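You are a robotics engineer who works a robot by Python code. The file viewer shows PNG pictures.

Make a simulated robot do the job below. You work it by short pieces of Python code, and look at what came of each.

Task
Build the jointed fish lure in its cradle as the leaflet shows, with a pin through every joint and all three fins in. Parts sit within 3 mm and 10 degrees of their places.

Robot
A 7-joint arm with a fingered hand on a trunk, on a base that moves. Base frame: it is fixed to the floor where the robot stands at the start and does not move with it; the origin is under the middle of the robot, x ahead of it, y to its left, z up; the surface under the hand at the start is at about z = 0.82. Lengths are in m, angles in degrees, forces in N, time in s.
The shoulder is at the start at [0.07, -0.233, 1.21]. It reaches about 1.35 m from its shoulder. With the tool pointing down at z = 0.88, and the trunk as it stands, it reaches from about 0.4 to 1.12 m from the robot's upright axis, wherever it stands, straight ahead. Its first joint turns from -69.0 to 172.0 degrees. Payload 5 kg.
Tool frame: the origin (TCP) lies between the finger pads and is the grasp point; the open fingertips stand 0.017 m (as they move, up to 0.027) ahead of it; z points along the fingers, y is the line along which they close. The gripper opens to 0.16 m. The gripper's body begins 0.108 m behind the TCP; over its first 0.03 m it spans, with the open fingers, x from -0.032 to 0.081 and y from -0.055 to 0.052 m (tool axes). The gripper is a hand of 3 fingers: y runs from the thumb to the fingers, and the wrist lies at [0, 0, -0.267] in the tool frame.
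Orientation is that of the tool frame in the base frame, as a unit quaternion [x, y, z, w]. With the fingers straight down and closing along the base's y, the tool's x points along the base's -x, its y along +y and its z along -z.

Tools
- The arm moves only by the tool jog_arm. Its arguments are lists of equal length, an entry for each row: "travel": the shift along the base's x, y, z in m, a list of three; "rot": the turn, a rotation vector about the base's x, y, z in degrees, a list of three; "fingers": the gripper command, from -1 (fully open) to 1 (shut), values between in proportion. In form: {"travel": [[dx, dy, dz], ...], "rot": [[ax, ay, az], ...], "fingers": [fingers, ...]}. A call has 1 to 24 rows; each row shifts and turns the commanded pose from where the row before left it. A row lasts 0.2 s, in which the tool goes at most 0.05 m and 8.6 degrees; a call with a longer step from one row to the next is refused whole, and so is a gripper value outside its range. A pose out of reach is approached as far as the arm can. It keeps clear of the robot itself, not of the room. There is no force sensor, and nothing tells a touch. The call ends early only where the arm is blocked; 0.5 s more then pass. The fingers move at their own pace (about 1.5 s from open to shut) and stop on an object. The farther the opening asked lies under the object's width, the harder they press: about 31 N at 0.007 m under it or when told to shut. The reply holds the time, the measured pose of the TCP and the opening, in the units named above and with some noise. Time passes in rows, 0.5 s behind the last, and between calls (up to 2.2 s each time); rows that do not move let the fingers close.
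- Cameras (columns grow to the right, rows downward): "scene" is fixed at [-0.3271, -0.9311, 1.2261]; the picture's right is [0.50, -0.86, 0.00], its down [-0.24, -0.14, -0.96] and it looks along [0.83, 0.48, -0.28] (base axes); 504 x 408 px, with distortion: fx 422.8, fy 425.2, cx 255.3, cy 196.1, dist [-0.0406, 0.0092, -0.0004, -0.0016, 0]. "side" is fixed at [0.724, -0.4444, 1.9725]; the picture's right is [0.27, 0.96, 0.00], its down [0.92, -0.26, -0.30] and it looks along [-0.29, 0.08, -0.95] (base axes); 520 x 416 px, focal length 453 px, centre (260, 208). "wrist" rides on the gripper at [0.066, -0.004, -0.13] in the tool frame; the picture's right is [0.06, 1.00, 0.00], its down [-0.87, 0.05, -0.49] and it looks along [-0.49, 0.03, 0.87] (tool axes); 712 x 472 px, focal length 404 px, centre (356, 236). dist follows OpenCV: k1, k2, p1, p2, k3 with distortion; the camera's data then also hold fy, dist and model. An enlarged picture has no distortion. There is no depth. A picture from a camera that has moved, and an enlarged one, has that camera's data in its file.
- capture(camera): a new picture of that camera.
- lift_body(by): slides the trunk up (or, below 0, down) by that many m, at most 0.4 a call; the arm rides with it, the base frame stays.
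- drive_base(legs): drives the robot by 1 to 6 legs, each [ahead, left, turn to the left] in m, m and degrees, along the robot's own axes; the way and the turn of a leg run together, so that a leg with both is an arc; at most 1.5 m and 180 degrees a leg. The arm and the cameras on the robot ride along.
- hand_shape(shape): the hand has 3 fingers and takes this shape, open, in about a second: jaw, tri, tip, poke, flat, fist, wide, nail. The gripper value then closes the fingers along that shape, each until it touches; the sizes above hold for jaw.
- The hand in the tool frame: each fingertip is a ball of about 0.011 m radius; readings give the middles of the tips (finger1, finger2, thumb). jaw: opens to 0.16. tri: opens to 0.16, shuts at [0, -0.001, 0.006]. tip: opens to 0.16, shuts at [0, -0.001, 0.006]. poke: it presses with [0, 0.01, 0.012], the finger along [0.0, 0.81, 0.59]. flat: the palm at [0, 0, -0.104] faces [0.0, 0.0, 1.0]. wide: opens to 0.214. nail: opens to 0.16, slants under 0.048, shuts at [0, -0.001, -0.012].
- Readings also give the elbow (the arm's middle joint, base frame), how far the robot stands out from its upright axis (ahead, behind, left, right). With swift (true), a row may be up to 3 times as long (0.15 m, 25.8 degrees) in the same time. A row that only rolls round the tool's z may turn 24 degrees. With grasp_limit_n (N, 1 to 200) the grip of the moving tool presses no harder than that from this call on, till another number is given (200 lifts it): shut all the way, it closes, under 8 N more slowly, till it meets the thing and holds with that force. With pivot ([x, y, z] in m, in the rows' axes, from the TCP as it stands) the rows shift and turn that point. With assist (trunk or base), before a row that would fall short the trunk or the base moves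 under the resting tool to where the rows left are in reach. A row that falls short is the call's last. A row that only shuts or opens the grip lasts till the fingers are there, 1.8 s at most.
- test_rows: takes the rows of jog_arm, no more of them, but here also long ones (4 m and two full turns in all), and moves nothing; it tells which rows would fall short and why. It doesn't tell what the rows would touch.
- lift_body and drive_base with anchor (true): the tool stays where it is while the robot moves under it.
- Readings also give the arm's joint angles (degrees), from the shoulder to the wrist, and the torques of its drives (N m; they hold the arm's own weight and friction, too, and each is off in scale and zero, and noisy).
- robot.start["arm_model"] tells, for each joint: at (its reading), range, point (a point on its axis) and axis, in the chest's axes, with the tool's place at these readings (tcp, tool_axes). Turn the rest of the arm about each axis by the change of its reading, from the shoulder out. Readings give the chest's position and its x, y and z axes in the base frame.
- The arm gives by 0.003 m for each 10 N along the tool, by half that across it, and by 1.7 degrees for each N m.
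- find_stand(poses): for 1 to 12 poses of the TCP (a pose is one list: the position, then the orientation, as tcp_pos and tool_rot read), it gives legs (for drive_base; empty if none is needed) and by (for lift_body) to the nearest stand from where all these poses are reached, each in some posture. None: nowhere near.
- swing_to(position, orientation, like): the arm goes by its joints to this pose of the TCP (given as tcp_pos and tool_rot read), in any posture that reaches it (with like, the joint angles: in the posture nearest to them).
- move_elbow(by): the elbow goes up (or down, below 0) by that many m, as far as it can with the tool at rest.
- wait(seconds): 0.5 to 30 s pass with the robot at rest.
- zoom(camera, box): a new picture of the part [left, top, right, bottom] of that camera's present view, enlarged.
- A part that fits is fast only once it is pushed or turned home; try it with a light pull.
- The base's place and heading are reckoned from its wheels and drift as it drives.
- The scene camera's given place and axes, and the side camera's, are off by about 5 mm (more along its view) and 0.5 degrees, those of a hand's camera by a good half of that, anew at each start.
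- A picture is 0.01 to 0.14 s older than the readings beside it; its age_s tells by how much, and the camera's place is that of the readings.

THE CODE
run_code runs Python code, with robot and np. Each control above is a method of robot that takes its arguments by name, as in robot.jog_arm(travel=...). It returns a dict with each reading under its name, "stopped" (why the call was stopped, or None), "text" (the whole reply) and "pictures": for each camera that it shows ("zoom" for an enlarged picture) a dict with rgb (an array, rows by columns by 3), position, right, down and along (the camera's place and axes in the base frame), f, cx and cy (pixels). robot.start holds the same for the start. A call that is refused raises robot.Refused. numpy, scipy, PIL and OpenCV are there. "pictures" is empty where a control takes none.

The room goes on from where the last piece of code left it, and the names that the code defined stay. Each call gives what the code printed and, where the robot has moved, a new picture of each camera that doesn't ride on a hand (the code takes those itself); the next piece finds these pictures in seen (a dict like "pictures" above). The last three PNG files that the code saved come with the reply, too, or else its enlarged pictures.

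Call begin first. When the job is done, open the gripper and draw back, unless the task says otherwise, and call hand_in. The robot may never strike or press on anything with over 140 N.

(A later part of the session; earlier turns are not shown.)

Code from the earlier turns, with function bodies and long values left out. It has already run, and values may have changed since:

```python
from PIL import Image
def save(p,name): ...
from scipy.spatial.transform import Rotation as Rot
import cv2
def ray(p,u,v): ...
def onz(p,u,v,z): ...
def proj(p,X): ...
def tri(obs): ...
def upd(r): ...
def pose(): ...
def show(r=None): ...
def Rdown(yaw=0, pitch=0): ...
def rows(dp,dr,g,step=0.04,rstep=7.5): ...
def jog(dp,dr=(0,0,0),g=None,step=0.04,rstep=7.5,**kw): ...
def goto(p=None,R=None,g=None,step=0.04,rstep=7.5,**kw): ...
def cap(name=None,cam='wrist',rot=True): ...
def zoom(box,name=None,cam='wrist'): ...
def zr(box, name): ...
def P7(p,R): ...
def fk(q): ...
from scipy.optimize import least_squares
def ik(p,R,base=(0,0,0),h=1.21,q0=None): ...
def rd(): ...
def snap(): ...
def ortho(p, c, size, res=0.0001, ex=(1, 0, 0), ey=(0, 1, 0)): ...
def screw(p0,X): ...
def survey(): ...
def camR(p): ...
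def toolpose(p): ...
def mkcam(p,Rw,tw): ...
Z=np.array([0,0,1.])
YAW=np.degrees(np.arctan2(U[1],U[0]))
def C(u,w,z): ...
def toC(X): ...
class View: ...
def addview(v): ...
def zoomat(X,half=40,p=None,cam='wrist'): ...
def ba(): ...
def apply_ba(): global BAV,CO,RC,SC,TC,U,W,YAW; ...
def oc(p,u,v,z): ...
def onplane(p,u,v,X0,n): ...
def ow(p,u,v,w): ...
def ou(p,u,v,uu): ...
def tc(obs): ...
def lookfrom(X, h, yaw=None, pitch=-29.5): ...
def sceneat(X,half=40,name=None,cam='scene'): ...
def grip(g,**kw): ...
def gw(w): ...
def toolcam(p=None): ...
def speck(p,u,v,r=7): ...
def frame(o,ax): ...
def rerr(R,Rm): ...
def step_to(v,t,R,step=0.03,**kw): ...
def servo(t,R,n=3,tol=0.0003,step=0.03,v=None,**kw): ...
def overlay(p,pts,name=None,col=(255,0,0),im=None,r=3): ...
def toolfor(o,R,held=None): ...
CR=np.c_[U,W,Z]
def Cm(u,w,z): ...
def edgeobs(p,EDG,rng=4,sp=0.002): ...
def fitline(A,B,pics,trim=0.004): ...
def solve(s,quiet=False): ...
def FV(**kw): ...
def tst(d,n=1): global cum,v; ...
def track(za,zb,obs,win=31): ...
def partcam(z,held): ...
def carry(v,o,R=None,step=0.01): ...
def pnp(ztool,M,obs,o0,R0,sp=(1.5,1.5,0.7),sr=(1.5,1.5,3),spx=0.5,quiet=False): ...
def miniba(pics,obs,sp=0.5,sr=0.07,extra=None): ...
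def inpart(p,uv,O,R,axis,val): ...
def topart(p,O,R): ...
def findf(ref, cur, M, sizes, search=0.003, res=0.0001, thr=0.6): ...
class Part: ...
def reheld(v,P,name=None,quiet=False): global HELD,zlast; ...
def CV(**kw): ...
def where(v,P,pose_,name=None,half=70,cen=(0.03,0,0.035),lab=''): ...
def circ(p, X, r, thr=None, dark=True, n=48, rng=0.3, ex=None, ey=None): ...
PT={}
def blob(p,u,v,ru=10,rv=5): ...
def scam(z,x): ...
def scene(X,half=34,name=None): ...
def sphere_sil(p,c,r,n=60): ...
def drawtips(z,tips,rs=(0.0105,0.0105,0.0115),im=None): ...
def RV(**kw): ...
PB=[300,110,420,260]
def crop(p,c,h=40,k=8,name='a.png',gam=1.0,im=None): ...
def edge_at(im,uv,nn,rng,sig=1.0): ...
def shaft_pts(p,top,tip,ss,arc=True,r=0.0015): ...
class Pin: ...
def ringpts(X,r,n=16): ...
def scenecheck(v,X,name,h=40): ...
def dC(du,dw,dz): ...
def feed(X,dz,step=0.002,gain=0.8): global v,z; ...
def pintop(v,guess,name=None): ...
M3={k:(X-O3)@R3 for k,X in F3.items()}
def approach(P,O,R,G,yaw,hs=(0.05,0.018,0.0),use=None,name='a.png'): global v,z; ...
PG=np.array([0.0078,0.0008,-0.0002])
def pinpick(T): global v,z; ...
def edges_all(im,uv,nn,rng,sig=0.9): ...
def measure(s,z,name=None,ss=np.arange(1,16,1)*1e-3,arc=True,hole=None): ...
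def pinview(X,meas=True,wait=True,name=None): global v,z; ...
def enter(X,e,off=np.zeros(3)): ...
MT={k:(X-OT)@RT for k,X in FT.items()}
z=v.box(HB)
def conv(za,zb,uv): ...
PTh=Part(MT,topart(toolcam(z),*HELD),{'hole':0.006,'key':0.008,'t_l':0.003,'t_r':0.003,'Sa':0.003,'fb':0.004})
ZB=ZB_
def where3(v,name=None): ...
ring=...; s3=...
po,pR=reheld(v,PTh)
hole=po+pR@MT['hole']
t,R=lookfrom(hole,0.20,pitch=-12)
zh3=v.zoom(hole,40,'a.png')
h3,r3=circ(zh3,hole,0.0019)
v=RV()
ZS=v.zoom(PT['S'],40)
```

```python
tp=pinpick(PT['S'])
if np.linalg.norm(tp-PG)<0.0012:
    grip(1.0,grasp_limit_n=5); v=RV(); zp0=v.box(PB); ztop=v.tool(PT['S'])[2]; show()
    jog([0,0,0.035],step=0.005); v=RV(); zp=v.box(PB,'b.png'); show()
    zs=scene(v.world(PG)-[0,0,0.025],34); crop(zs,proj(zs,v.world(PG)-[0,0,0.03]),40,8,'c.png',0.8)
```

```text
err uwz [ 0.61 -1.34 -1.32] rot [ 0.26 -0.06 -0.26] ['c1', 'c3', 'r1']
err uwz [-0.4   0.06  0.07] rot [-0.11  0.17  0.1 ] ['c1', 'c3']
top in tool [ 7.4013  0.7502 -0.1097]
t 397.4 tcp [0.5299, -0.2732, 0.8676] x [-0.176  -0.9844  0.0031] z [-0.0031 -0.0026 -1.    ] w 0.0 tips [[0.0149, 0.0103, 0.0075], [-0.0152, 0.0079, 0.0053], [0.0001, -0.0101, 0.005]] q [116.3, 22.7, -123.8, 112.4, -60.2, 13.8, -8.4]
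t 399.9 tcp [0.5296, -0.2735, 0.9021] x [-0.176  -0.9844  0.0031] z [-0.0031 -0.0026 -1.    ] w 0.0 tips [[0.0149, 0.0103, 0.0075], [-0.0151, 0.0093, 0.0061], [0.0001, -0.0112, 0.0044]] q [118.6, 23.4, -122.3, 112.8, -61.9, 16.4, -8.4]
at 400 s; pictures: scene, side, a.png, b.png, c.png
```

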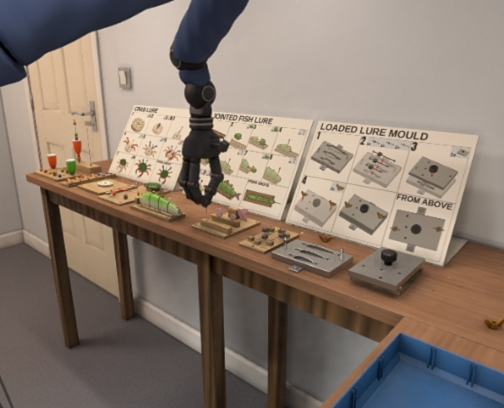

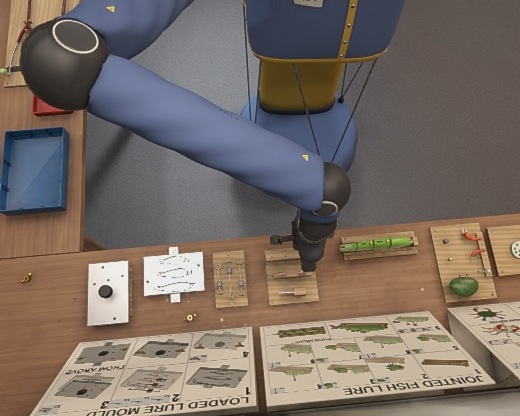

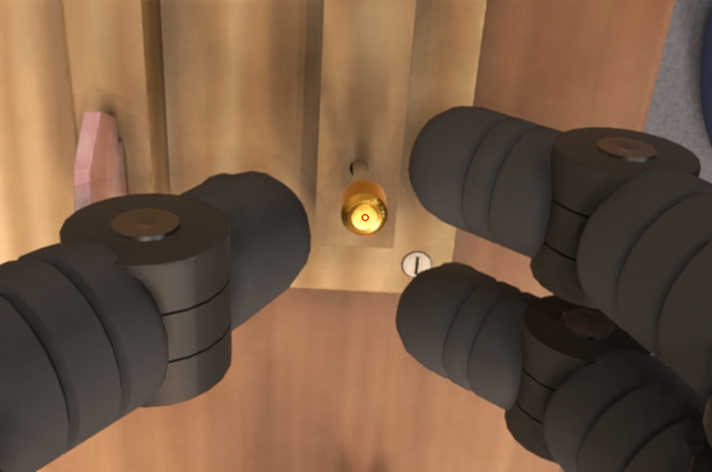

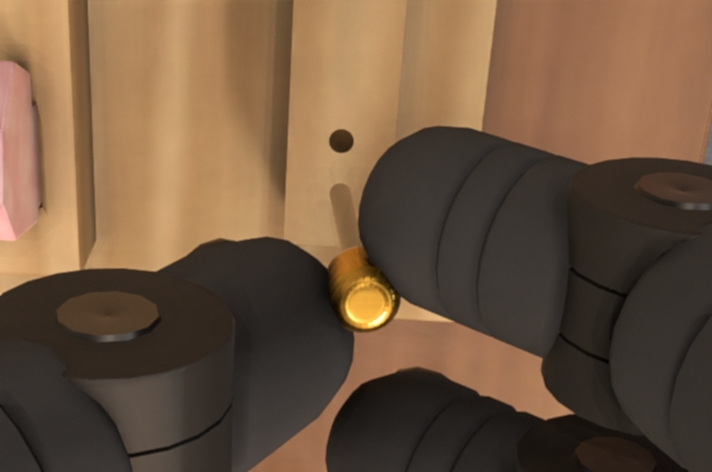

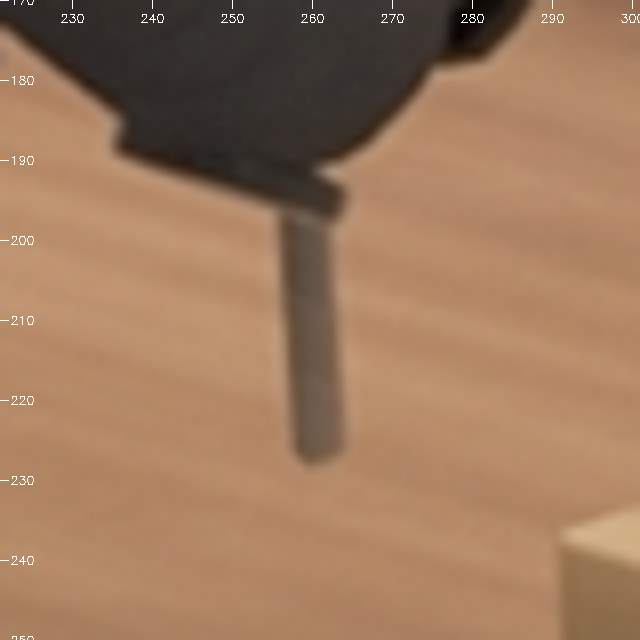

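```python
tip,e=tri([(zp,341,194),(zs,261,227.3)]);top=onplane(toolcam(zp),365,304,[0,0,ztop],Z)
print(v.tool(tip)*1000,e,top*1000,np.linalg.norm(v.tool(tip)-top))
pin=Pin(top,v.tool(tip),zp)
_m=Pin.measure
Pin.measure=lambda s,z,hole=None:measure(s,z,ss=np.arange(1,12,1)*1e-3,hole=hole)
pin.measure(zp); print(pin.tip*1e3,pin.q)
jog([0,0,0.035],step=0.02)
t,R=pin.pose_for(h3+[0,0,0.03]); goto(t,R,step=0.03); pinview(h3)
t,R=pin.pose_for(h3+[0,0,0.009]); step_to(v,t,R,step=0.008); e=pinview(h3)
jog(dC(*(np.array([0,0,0.004])-e)),step=0.003); e=pinview(h3,name='a.png'); save(z,'b.png'); zs=scenecheck(v,h3,'c.png'); print(v.sd,[k for k,_ in v.obs])
```

```text
[ 5.2622 -0.7129 38.638 ] [array([-0.2, -0.3]), array([-0.1, -0. ])] [ 7.3008  1.9119 -0.209 ] 0.03898894644527082
[ 5.2097 -0.7293 38.6341] (35, 13, 0.35)
tip-hole uwz [ 0.31  0.06 29.7 ] lean(u,w) [0.6 0.1] top [ 7.43  1.86 -0.21] tip [ 5.59 -0.8  38.65] q (35, 13, 0.53) t 402.7
tip-hole uwz [0.08 0.53 8.76] lean(u,w) [-0.5  0. ] top [ 7.43  1.87 -0.21] tip [ 5.38 -0.74 38.64] q (27, 6, 0.3) t 404.2
tip-hole uwz [0.33 0.55 4.4 ] lean(u,w) [-0.6  0. ] top [ 7.43  1.88 -0.21] tip [ 5.34 -0.75 38.63] q (30, 11, 0.28) t 405.3
[0.0645 0.0374 0.1374 0.0365 0.0437 0.0106] ['c1', 'c3', 'c2', 'c4', 'k1']
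at 405 s; pictures: scene, side, a.png, b.png, c.png
```

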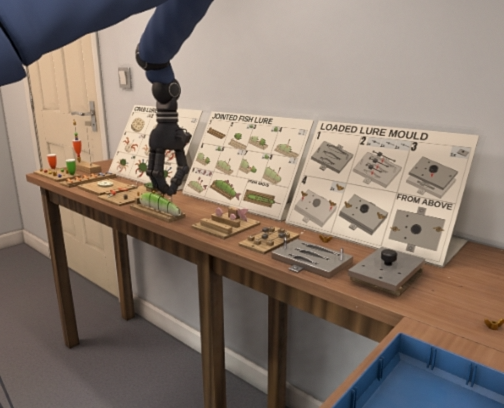

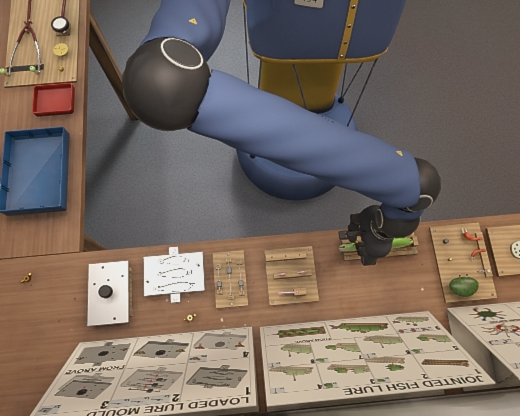

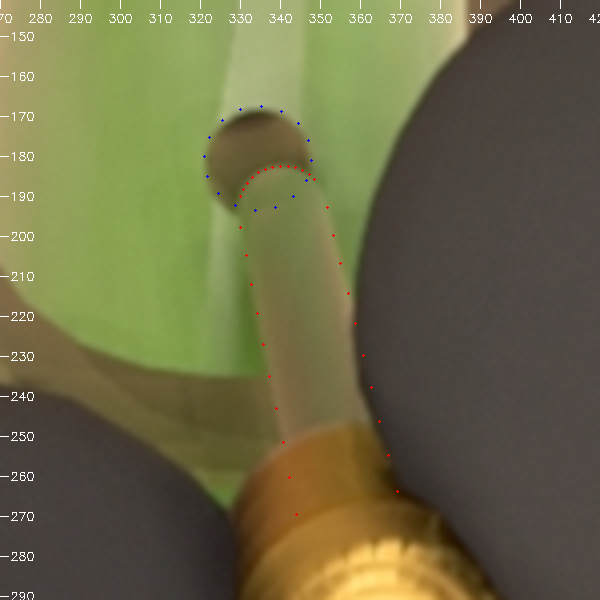

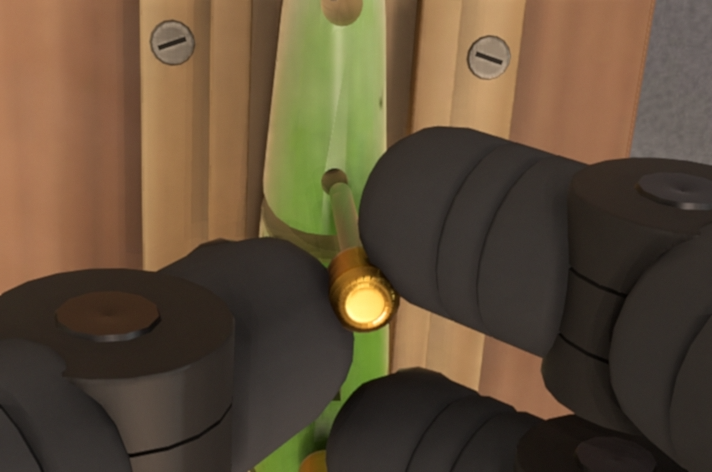

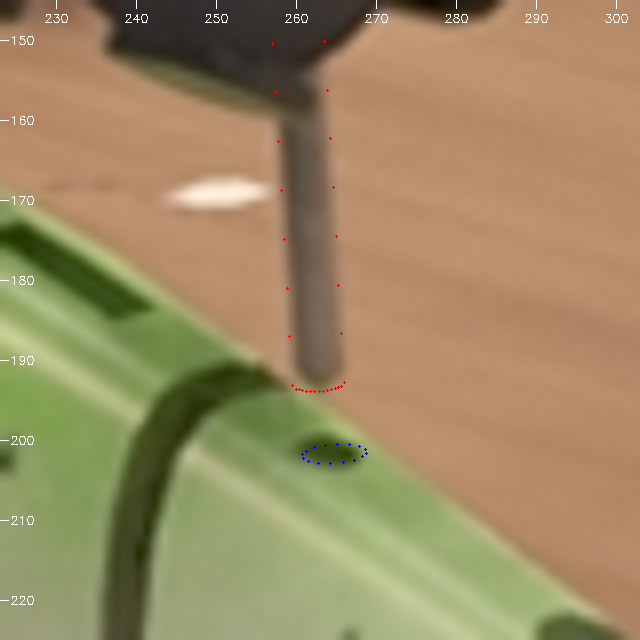

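```python
def enter(X,e,off=np.zeros(3),hov=0.002):
    for i in range(9):
        d=np.array([0,0,hov])+off-e
        if np.hypot(*d[:2])<0.0004 and abs(d[2])<0.001: break
        jog(dC(*(d*0.65)),step=0.002); e=pinview(X)
    d=np.array([0,0,hov])+off-e
    pin.draw(z,'a.png',ringpts(X,0.00187))
    if np.hypot(*d[:2])<0.0005:
        jog(dC(d[0]*0.5,d[1]*0.5,-e[2]-0.0025),step=0.001); e=pinview(X,meas=False,name='b.png')
        print('slip',np.array(track(pin.ref,z,{'t':pin.uv0},win=45)['t'])-proj(toolcam(z),pin.top)); scenecheck(v,X,'c.png')
    return e
e=enter(h3,e,np.array([0.0002,0.0,0]))
```

```text
tip-hole uwz [0.09 0.24 2.13] lean(u,w) [-0.6 -0. ] top [ 7.43  1.88 -0.21] tip [ 5.32 -0.75 38.63] q (31, 13, 0.21) t 406.3
tip-hole uwz [-0.2  -0.41 -2.65] lean(u,w) [-0.6 -0. ] top [ 7.43  1.88 -0.21] tip [ 5.32 -0.75 38.63] q (31, 13, 0.21) t 408.1
slip [-0.1944 -0.295 ]
at 408 s; pictures: scene, side, a.png, b.png, c.png
```

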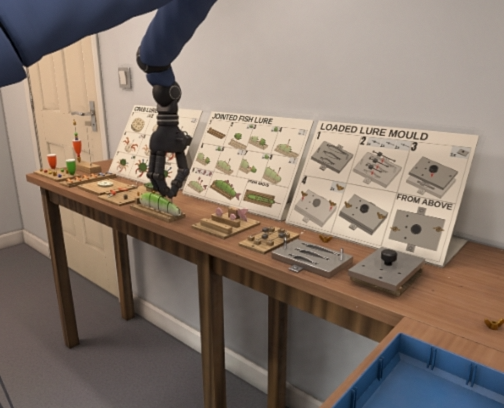

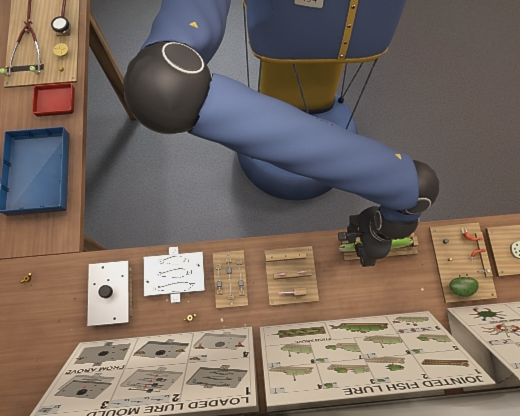

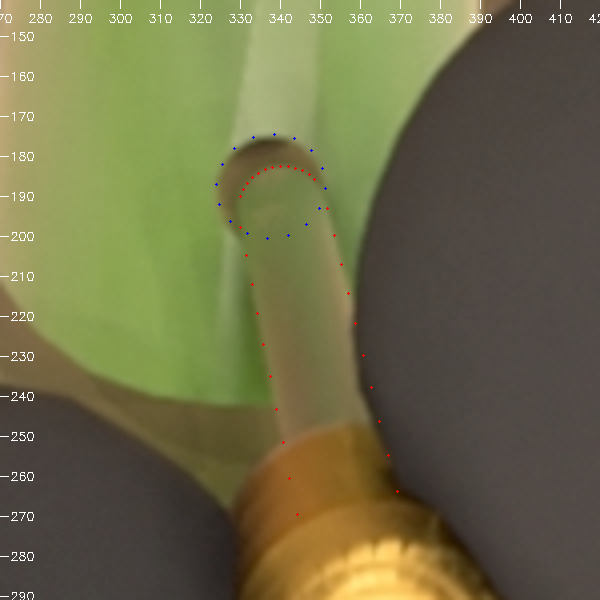

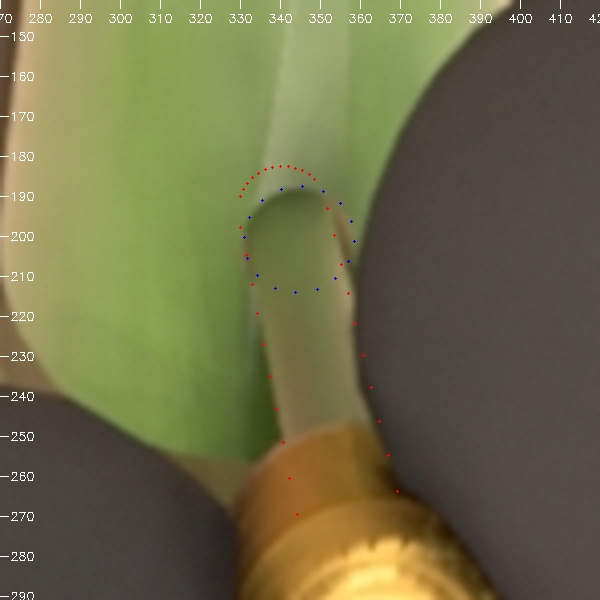

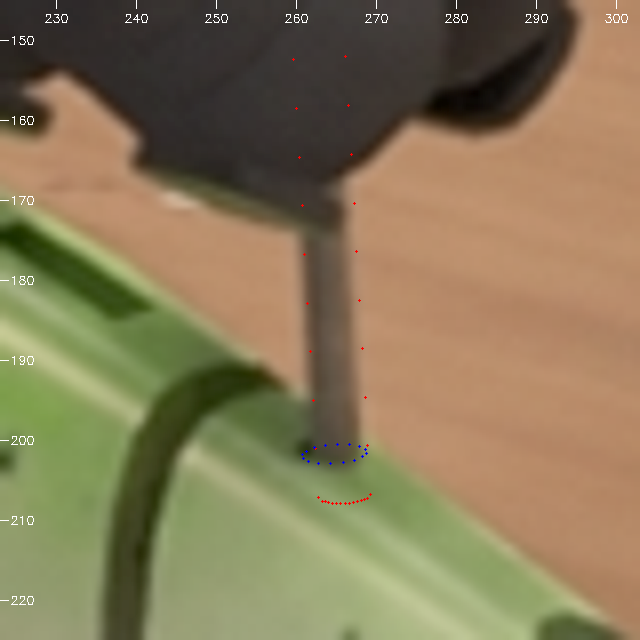

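```python
for i in range(6):
    e=toC(v.world(pin.top))-toC(h3); dz=min(0.005,e[2]-0.0265)
    if dz<0.001: break
    slip,e=feed(h3,dz)
    if slip is None or abs(slip[1])>5: break
scene(h3,34,'a.png')
if slip is not None and abs(slip[1])<5:
    grip(gw(0.014)); rd(); jog([0,0,0.025],step=0.008); v=CV(); z=v.zoom(h3,45); zs=scene(h3,34,'b.png'); crop(zs,proj(zs,h3+[0,0,0.005]),30,10,'c.png',0.8); print(proj(zs,h3),proj(zs,h3+[0,0,0.008]))
```

```text
top-hole [ 0.06  0.07 31.56] depth 7.4 slip px [-0.  0.]
top-hole [ 0.16 -0.18 26.4 ] depth 12.6 slip px [-0.1  0.1]
[264.7761 201.7566] [263.7428 185.5549]
at 413 s; pictures: scene, side, a.png, b.png, c.png
```

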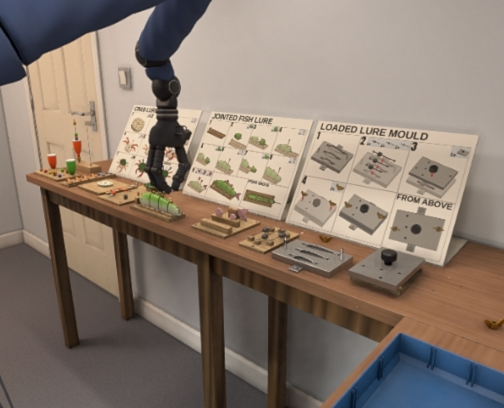

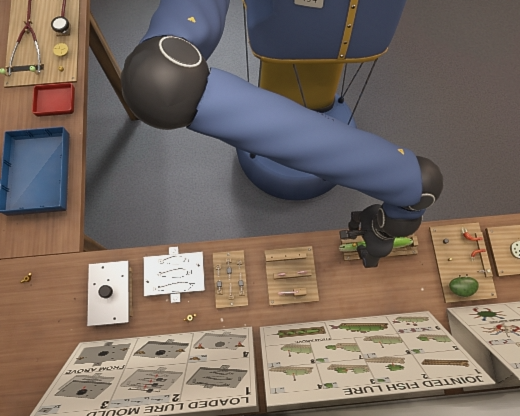

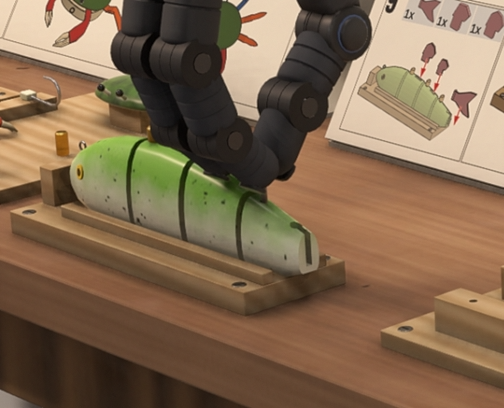

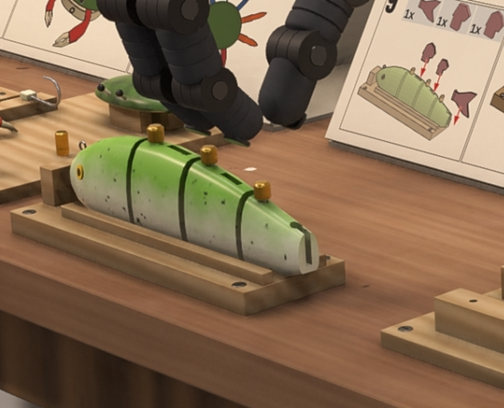

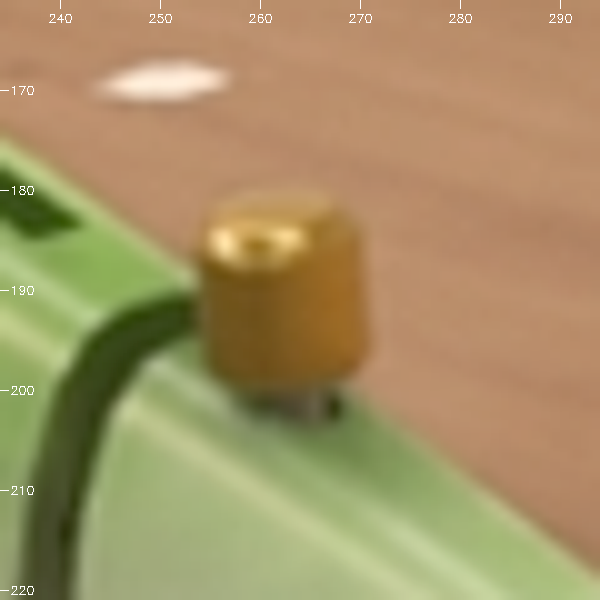

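```python
jog([0,0,0.07]); upd(robot.hand_shape(shape='jaw')); grip(gw(0.07),grasp_limit_n=6)
goto(C(-0.24,0.03,0.95),Rdown(YAW-45,10)); goto(C(-0.24,0.015,0.895),Rdown(YAW-90,30)); vf=View(); show(); save(vf.p,'a.png')
FZ={}
FZ['big']=vf.zoom(C(-0.213,-0.057,0.853),40,'b.png');FZ['small']=vf.zoom(C(-0.258,-0.057,0.851),40,'c.png');FZ['tail']=vf.zoom(C(-0.25,-0.102,0.852),50)
```

```text
view ['r1', 'r2'] {'bl': 6, 'rl': 1, 'e1': 3, 'e2': 1, 'e3': 5, 'rk0': 53, 'rk1': 57, 'rk2': 33, 'rk3': 26} corr [ 0.21 -0.13 -0.58  0.02 -0.11  0.01] sd [0.06 0.06 0.08] tcp(u,w,z) [-242.17   16.11  893.84]
t 421.7 tcp [0.4989, -0.309, 0.8947] x [-0.8508  0.1564 -0.5017] z [ 0.4944 -0.0854 -0.865 ] w 0.0701 tips [[0.0143, 0.0454, 0.0062], [-0.0152, 0.0457, 0.0067], [-0.0002, -0.0479, 0.0049]] q [114.6, 31.7, -119.0, 133.9, -66.7, -25.7, 94.1]
at 422 s; pictures: scene, side, a.png, b.png, c.png
```

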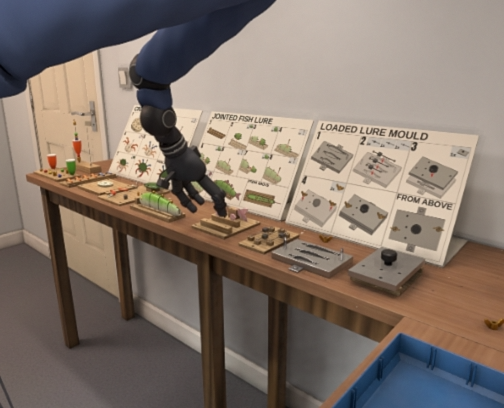

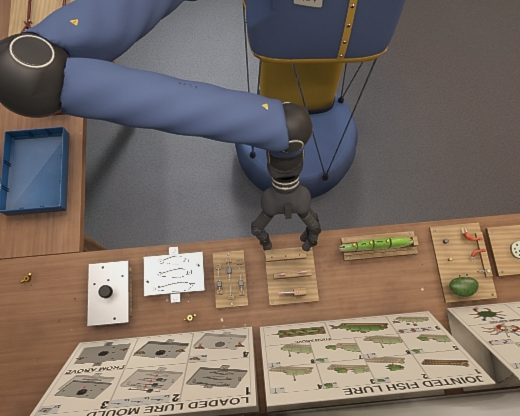

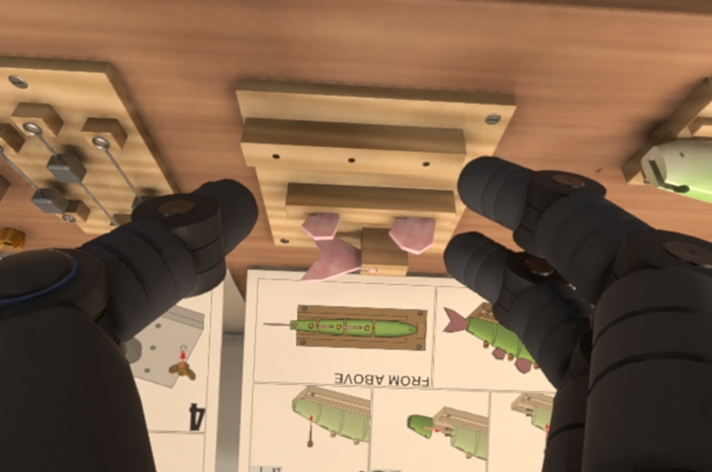

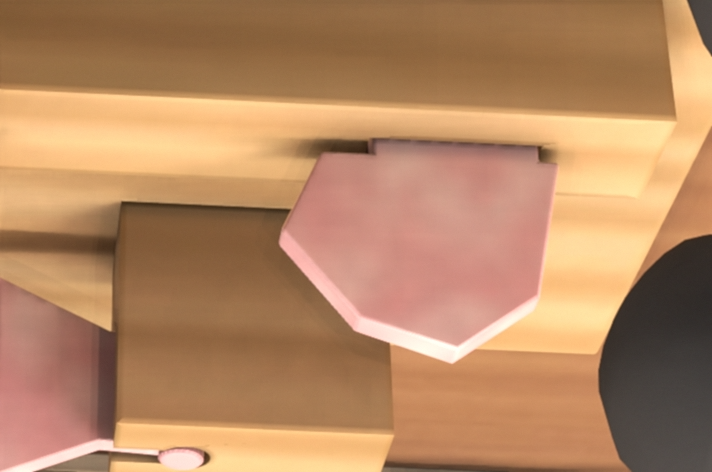

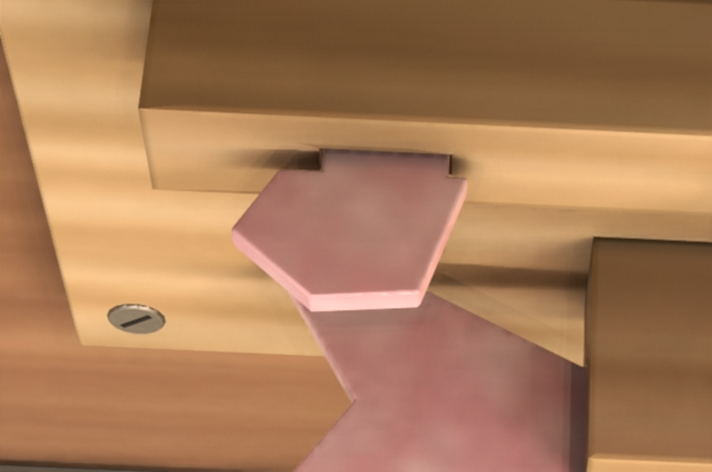

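```python
goto(C(-0.24,0.0,0.95),Rdown(YAW-60,10)); grip(gw(0.03)); goto(C(-0.215,-0.045,0.925),Rdown(YAW,-5)); vg=View(); save(vg.p,'a.png')
FG={'big':vg.zoom(C(-0.213,-0.057,0.853),40,'b.png'),'small':vg.zoom(C(-0.258,-0.057,0.851),40,'c.png'),'tail':vg.zoom(C(-0.25,-0.102,0.86),70)}
```

```text
view ['c1', 'c3'] {'bl': 65, 'br': 63, 'rl': 60, 'rr': 3, 'e1': 3, 'e2': 3, 'e3': 5, 'rk1': 38, 'rk2': 34, 'rk3': 48} corr [ 0.07 -0.4   0.58  0.   -0.01  0.03] sd [0.12 0.11 0.09] tcp(u,w,z) [-214.16  -44.59  924.95]
at 427 s; pictures: scene, side, a.png, b.png, c.png
```

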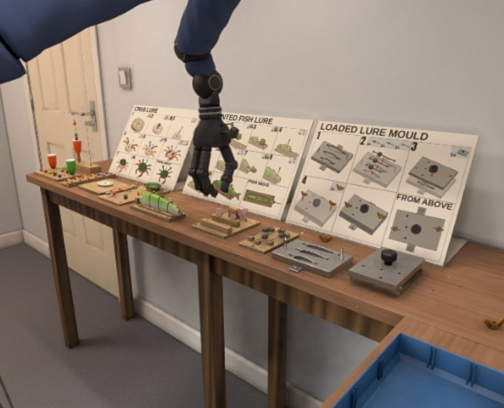

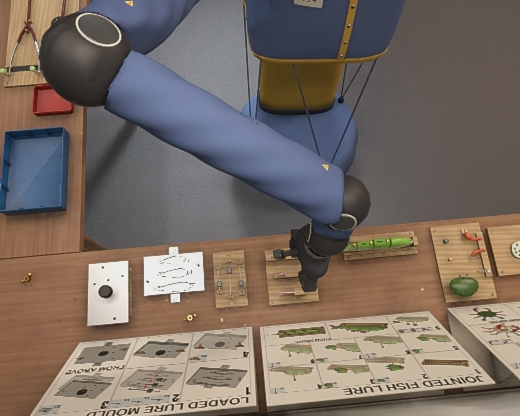

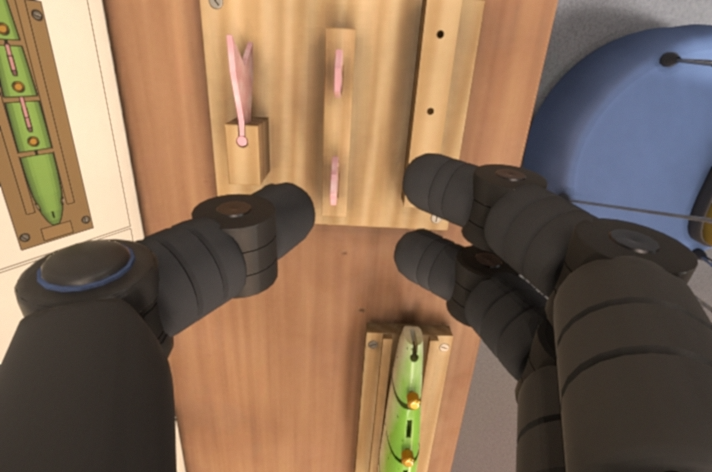

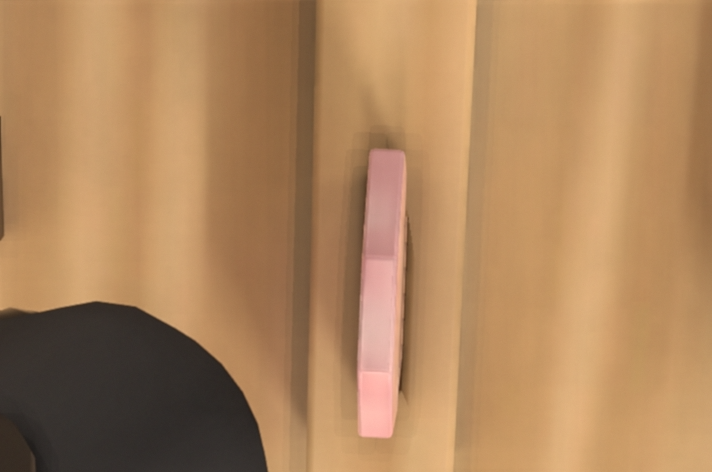

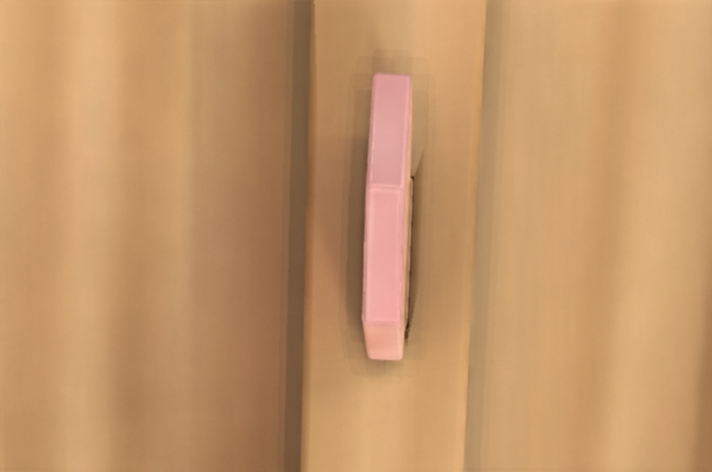

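```python
save(FZ['tail'],'a.png');save(FG['tail'],'b.png'); ZTs=scene(C(-0.24,-0.08,0.85),34,'c.png')
```

```text
at 427 s; pictures: a.png, b.png, c.png
```

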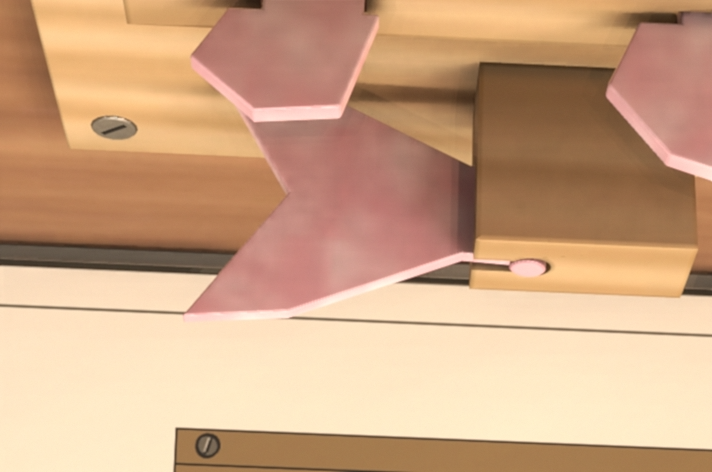

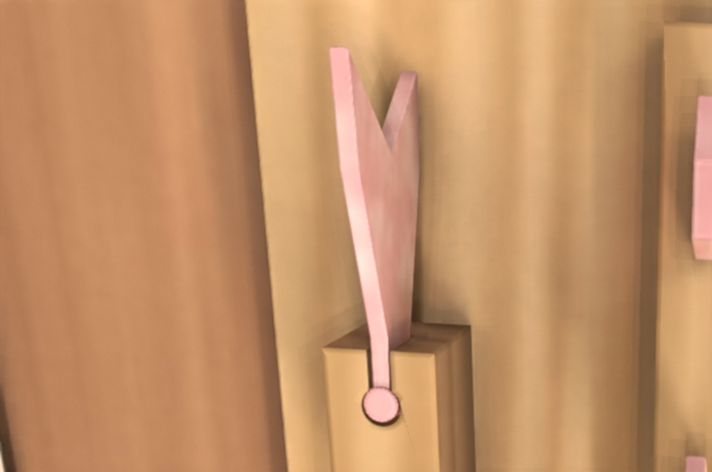

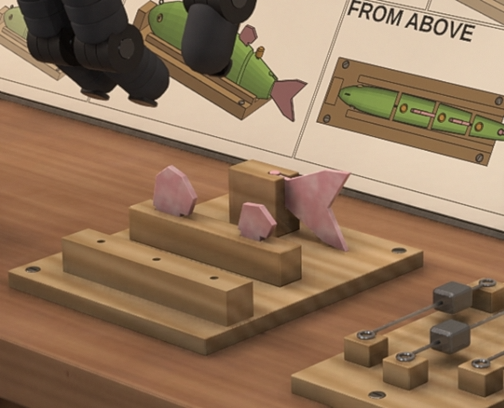

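```python
FB={};FSm={};FTl={}
print('big')
for k,(p,q) in dict(rt=((283,231),(406,151)),c2=((358,317),(396,258)),ap=((454,348),(392,373)),ft=((538,297),(392,437)),apF=((452,362),(358,372)),c2F=((355,330),(363,257))).items(): print(k,end=' ');FB[k]=tc([(FZ['big'],*p),(FG['big'],*q)])
wb=np.mean([toC(FB[k])[1] for k in('rt','c2','ap','ft')])
for k,uv in dict(rl=(322,153),fl=(557,165),tr=(374,154),tf=(538,163),tr0=(373,140),tf0=(538,147)).items(): print(k,ow(FZ['big'],*uv,wb))
print('small')
for k,(p,q) in dict(rt=((233,231),(412,75)),c2=((310,294),(405,187)),c3=((420,292),(400,323)),fl=((467,180),(402,359)),c2F=((310,310),(368,186)),c3F=((420,307),(363,322))).items(): print(k,end=' ');FSm[k]=tc([(FZ['small'],*p),(FG['small'],*q)])
ws=np.mean([toC(FSm[k])[1] for k in('rt','c2','c3','fl')])
for k,uv in dict(rl=(279,170),tr=(323,171),tf=(449,176),tr0=(321,149),tf0=(449,154)).items(): print(k,ow(FZ['small'],*uv,ws))
print('block',ow(FZ['small'],140,107,-0.048),ow(FZ['big'],676,120,-0.048),tc([(FZ['small'],140,107),(vg.p,354,29)]))
print('tail')
for k,(p,q) in dict(ut=((186,315),(348,48)),kink=((290,308),(357,168)),neck=((463,252),(388,335)),bead=((528,268),(381,405)),fork=((290,193),(391,155)),blk=((475,237),(434,353))).items(): print(k,end=' ');FTl[k]=tc([(FZ['tail'],*p),(FG['tail'],*q)])
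FTl['lt']=tc([(ZTs,345,250),(FG['tail'],417,72)])
wt=toC(FTl['neck'])[1]; print('low neck',ow(FZ['tail'],472,165,wt),ow(FZ['tail'],460,160,wt),ow(FZ['tail'],350,103,wt))
print('thick',oc(FG['tail'],330,48,FTl['ut'][2]),oc(FG['tail'],348,48,FTl['ut'][2]),'bead',oc(FG['tail'],364,405,FTl['bead'][2]),oc(FG['tail'],398,405,FTl['bead'][2]),'web',oc(FG['tail'],373,370,FTl['neck'][2]),oc(FG['tail'],389,370,FTl['neck'][2]))
```

```text
big
rt [-221.09  -53.48  854.42] [array([-0.1, -0. ]), array([-0. ,  0.1])]
c2 [-214.23  -53.75  863.13] [array([0.6, 0.2]), array([ 0. , -0.7])]
ap [-205.34  -53.65  866.03] [array([2.6, 0.8]), array([ 0.1, -3. ])]
ft [-197.35  -53.6   860.25] [array([0.9, 0.3]), array([ 0., -1.])]
apF [-205.12  -56.5   865.93] [array([1.3, 0.4]), array([ 0. , -1.5])]
c2F [-214.11  -56.5   862.99] [array([0.5, 0.1]), array([ 0. , -0.5])]
rl [-217.16  -53.62  845.45]
fl [-194.54  -53.62  845.56]
tr [-212.16  -53.62  845.29]
tf [-196.36  -53.62  845.44]
tr0 [-212.2   -53.62  843.7 ]
tf0 [-196.23  -53.62  843.61]
small
rt [-270.01  -53.57  853.13] [array([-0.8, -0.1]), array([-0.2,  1. ])]
c2 [-262.29  -53.61  859.51] [array([-0., -0.]), array([-0.,  0.])]
c3 [-252.3   -53.62  858.74] [array([-1. , -0.2]), array([-0.2,  1.3])]
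fl [-248.43  -53.67  846.21] [array([-0.3, -0.1]), array([-0. ,  0.4])]
c2F [-262.3   -56.41  859.62] [array([1. , 0.1]), array([ 0.2, -1.3])]
c3F [-252.26  -56.52  858.69] [array([-0.5, -0.1]), array([-0.1,  0.7])]
rl [-266.24  -53.62  846.11]
tr [-262.08  -53.62  845.99]
tf [-250.13  -53.62  845.89]
tr0 [-262.45  -53.62  843.51]
tf0 [-250.24  -53.62  843.39]
[-279.24  -48.8   842.95] [array([-0.1, -0. ]), array([-0.,  0.])]
block [-279.09  -48.    843.49] [-184.31  -48.    843.52] [ 0.556  -0.3567  0.8429]
tail
ut [-272.85 -100.08  865.37] [array([-1.1, -0.1]), array([-0.1,  1.3])]
kink [-258.91 -100.38  863.58] [array([-0.3, -0. ]), array([-0. ,  0.4])]
neck [-235.96  -99.99  854.22] [array([-2.2, -0.5]), array([-0.1,  2.3])]
bead [-226.52 -101.17  855.73] [array([0.2, 0.1]), array([ 0. , -0.2])]
fork [-259.99 -100.1   846.27] [array([0.1, 0. ]), array([ 0. , -0.1])]
blk [-234.33  -93.23  855.25] [array([0.4, 0.1]), array([ 0. , -0.4])]
[-270.94  -99.86  828.59] [array([ 0.1, -0. ]), array([0.2, 0.2])]
low neck [-234.65  -99.99  840.6 ] [-236.37  -99.99  839.89] [-252.38  -99.99  831.38]
thick [-272.88 -102.32  865.37] [-273.   -100.07  865.37] bead [-226.35 -103.65  855.73] [-226.62  -98.7   855.73] web [-231.18 -102.43  854.22] [-231.31 -100.1   854.22]
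at 427 s; pictures: none, as the robot has not moved
```

```python
from matplotlib.path import Path as MPath
```

```text
Traceback (most recent call last):
  File "code99", line 2, in <module>
    from matplotlib.path import Path as MPath
ModuleNotFoundError: No module named 'matplotlib'
at 427 s; pictures: none, as the robot has not moved
```

```python
def inpoly(P,V):
    x,y=P[...,0],P[...,1]; c=np.zeros(x.shape,bool)
    for i in range(len(V)):
        a,b=V[i],V[(i+1)%len(V)]
        if a[1]!=b[1]: c^=((a[1]>y)!=(b[1]>y))&(x<(b[0]-a[0])*(y-a[1])/(b[1]-a[1])+a[0])
    return c
class Fin:
    def __init__(s,V,T,skip=(),bead=None):
        s.V=np.array(V,float)*1e-3; s.T=T*1e-3; s.skip=set(skip); s.bead=bead
    def samples(s,cam,ds=0.0008,zmin=-1):
        V=s.V;n=len(V); area=sum(V[i,0]*V[(i+1)%n,1]-V[(i+1)%n,0]*V[i,1] for i in range(n)); P=[];D=[];S=[]
        def nrm(i):
            d=V[(i+1)%n]-V[i%n];d=d/np.linalg.norm(d)*np.sign(area); return np.array([d[1],0,-d[0]])
        for i in range(n):
            a,b=V[i],V[(i+1)%n]; L=np.linalg.norm(b-a); d=np.array([b[0]-a[0],0,b[1]-a[1]])/L
            if i not in s.skip:
              for sg in(-1,1):
                for t in np.arange(0.0008,L-0.0007,ds):
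                    X=np.array([a[0],sg*s.T/2,a[1]])+d*t; f1=(cam-X)@nrm(i)>0; f2=(cam[1]-X[1])*sg>0
                    if f1 or f2: P.append(X);D.append(d);S.append(f1!=f2)
            for y in np.linspace(-0.3,0.3,4)*s.T:
                X=np.array([a[0],y,a[1]]); f1=(cam-X)@nrm(i)>0; f2=(cam-X)@nrm(i-1)>0
                if (f1 or f2) and not(i in s.skip or (i-1)%n in s.skip): P.append(X);D.append(np.array([0,1.,0]));S.append(f1!=f2)
        if s.bead:
            cx,cz,r=np.array(s.bead)*1e-3
            for th in np.radians(np.arange(-140,141,14)): P.append(np.array([cx+r*np.cos(th),r*np.sin(th),cz]));D.append(np.array([-np.sin(th),np.cos(th),0]));S.append(True)
        P,D,S=np.array(P),np.array(D),np.array(S)
        d=cam-P;d/=np.linalg.norm(d,axis=1)[:,None]; Q=P[:,None]+d[:,None]*np.arange(0.0006,0.05,0.0003)[None,:,None]
        hid=((np.abs(Q[...,1])<s.T/2+0.0001)&inpoly(Q[...,[0,2]],V)).sum(1)>1
        k=~hid&(P[:,2]>zmin); return P[k],D[k],S[k]
    def fit(s,pics,o0,R0,sp=(1,1,0.5),sr=(2,2,2),rngs=(10,4,2.5,2),zmin=-1,start=None,quiet=False):
        x=np.zeros(6)
        if start is not None: x=np.r_[R0.T@(start[0]-o0)*1e3,Rot.from_matrix(R0.T@start[1]).as_rotvec(degrees=True)]
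        PP=lambda x:(o0+R0@x[:3]*1e-3,R0@Rot.from_rotvec(x[3:],degrees=True).as_matrix())
        ims=[p['rgb'].astype('float32') for p in pics]
        for it,rng in enumerate(rngs):
            o,R=PP(x); O=[]
            for p,im in zip(pics,ims):
                P,D,S=s.samples(R.T@(np.array(p['position'])-o),zmin=zmin); uv=proj(p,o+P@R.T); t=proj(p,o+(P+D*1e-4)@R.T)-uv; ln=np.linalg.norm(t,axis=1); t/=ln[:,None]; nn=np.c_[-t[:,1],t[:,0]]
                sc=ln.max()/1.2; I=[];T=[];Wt=[]; H,Wd=im.shape[:2]
                for i in range(len(P)):
                    if not(8<uv[i,0]<Wd-8 and 8<uv[i,1]<H-8) or ln[i]<0.15*ln.max(): continue
                    if it==0 and not S[i]: continue
                    best=None
                    for off,g in edges_all(im,uv[i],nn[i],max(1.5,rng*min(1,sc))):
                        q=[im[int(np.clip(c[1],0,H-1)),int(np.clip(c[0],0,Wd-1))] for c in(uv[i]+(off-2.5)*nn[i],uv[i]+(off+2.5)*nn[i])]
                        pk=[(c[2]>0.88*c[1]) and (c[0]>1.04*c[1]) and c[0]>70 for c in q]
                        if not any(pk): continue
                        sc_=g*(2 if (pk[0]!=pk[1])==S[i] else 1)
                        if best is None or sc_>best[1]: best=(off,sc_)
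                    if best: I.append(i);T.append(uv[i]+best[0]*nn[i]);Wt.append((1 if S[i] else 0.5)*min(1,ln[i]/ln.max()*1.3))
                if I: O.append((p,P[I],np.array(T),nn[I],np.array(Wt)))
            c=(6,2,1.2,1.2)[min(it,3)]
            def f(x):
                o,R=PP(x); e=[w*c*np.sign(d)*np.sqrt(np.log1p((d/c)**2)) for p,P,T,N,w in O for d in [((proj(p,o+P@R.T)-T)*N).sum(1)/0.8]]
                return np.r_[np.concatenate(e) if e else [],x[:3]/sp,x[3:]/sr]
            r=least_squares(f,x); x=r.x
        s.n=[len(q[1]) for q in O]; s.sd=np.sqrt(np.diag(np.linalg.inv(r.jac.T@r.jac))); s.x=x
        if not quiet: print('fin fit',x.round(2),'sd',s.sd.round(2),s.n,'med',np.median(np.abs(r.fun)).round(2))
        return PP(x)
    def draw(s,p,o,R,name=None,c=None,h=110,k=3,extra=None,allpts=False,gam=0.85):
        P,D,S=s.samples(R.T@(np.array(p['position'])-o),ds=0.001); uv=proj(p,o+P@R.T)
        c=proj(p,o+R@[s.V[:,0].mean(),0,s.V[:,1].mean()]) if c is None else c
        a=crop(p,c,h,k,None,gam); og=np.array([int(c[0])-h,int(c[1])-h])
        for q in uv: cv2.circle(a,tuple(((q-og)*k).astype(int).tolist()),1,(255,0,0),-1)
        if extra is not None:
            for X,col in extra:
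                cv2.polylines(a,[((proj(p,X)-og)*k*16).astype('int32')],True,col,1,cv2.LINE_AA,4)
        if name: Image.fromarray(a).save(name)
        return a
def rel(L,u0,z0): return [(u-u0,z-z0) for u,z in L]
BIG=Fin(rel([(-196.3,835.4),(-196.3,845.45),(-194.5,845.45),(-197.3,860.3),(-205.2,866.1),(-214.2,863.15),(-221.2,854.4),(-217.2,845.45),(-212.2,845.45),(-212.2,835.4)],-204.25,845.45),2.95)
SM=Fin(rel([(-250.2,836),(-250.2,846.0),(-248.35,846.0),(-252.25,858.75),(-262.3,859.6),(-270.1,853.1),(-266.25,846.0),(-262.2,846.0),(-262.2,836)],-256.2,846.0),2.95)
TF=Fin(rel([(-229,854.4),(-236,854.4),(-258.9,863.7),(-273.0,865.45),(-260,846.3),(-271,828.5),(-257,829.2),(-236.3,840),(-229,840)],-226.5,855.7),2.3,skip=(8,),bead=(0,0,2.48))
BP=BIG.fit([FG['big'],FZ['big']],Cm(-204.25,-55.08,845.45),CR,zmin=-0.001)
SP=SM.fit([FG['small'],FZ['small']],Cm(-256.2,-55.08,846),CR,zmin=-0.001)
TP=TF.fit([FG['tail'],FZ['tail']],Cm(-226.5,-101.2,855.7),CR)
Image.fromarray(np.hstack([BIG.draw(FG['big'],*BP,h=170,k=2),BIG.draw(FZ['big'],*BP,h=170,k=2)])).save('a.png')
Image.fromarray(np.hstack([SM.draw(FG['small'],*SP,h=170,k=2),SM.draw(FZ['small'],*SP,h=170,k=2)])).save('b.png')
Image.fromarray(np.hstack([TF.draw(FG['tail'],*TP,h=210,k=2),TF.draw(FZ['tail'],*TP,h=210,k=2)])).save('c.png')
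```

```text
fin fit [ 0.1   0.02 -0.12  0.09 -0.06  0.12] sd [0.03 0.08 0.03 0.23 0.18 0.13] [81, 83] med 0.29
fin fit [ 0.07  0.07 -0.03  0.43 -0.52  0.04] sd [0.03 0.13 0.03 0.53 0.25 0.21] [55, 71] med 0.38
fin fit [-0.01  0.01  0.3   0.12 -0.4   0.11] sd [0.02 0.03 0.04 0.1  0.06 0.06] [197, 183] med 0.43
at 427 s; pictures: a.png, b.png, c.png
```

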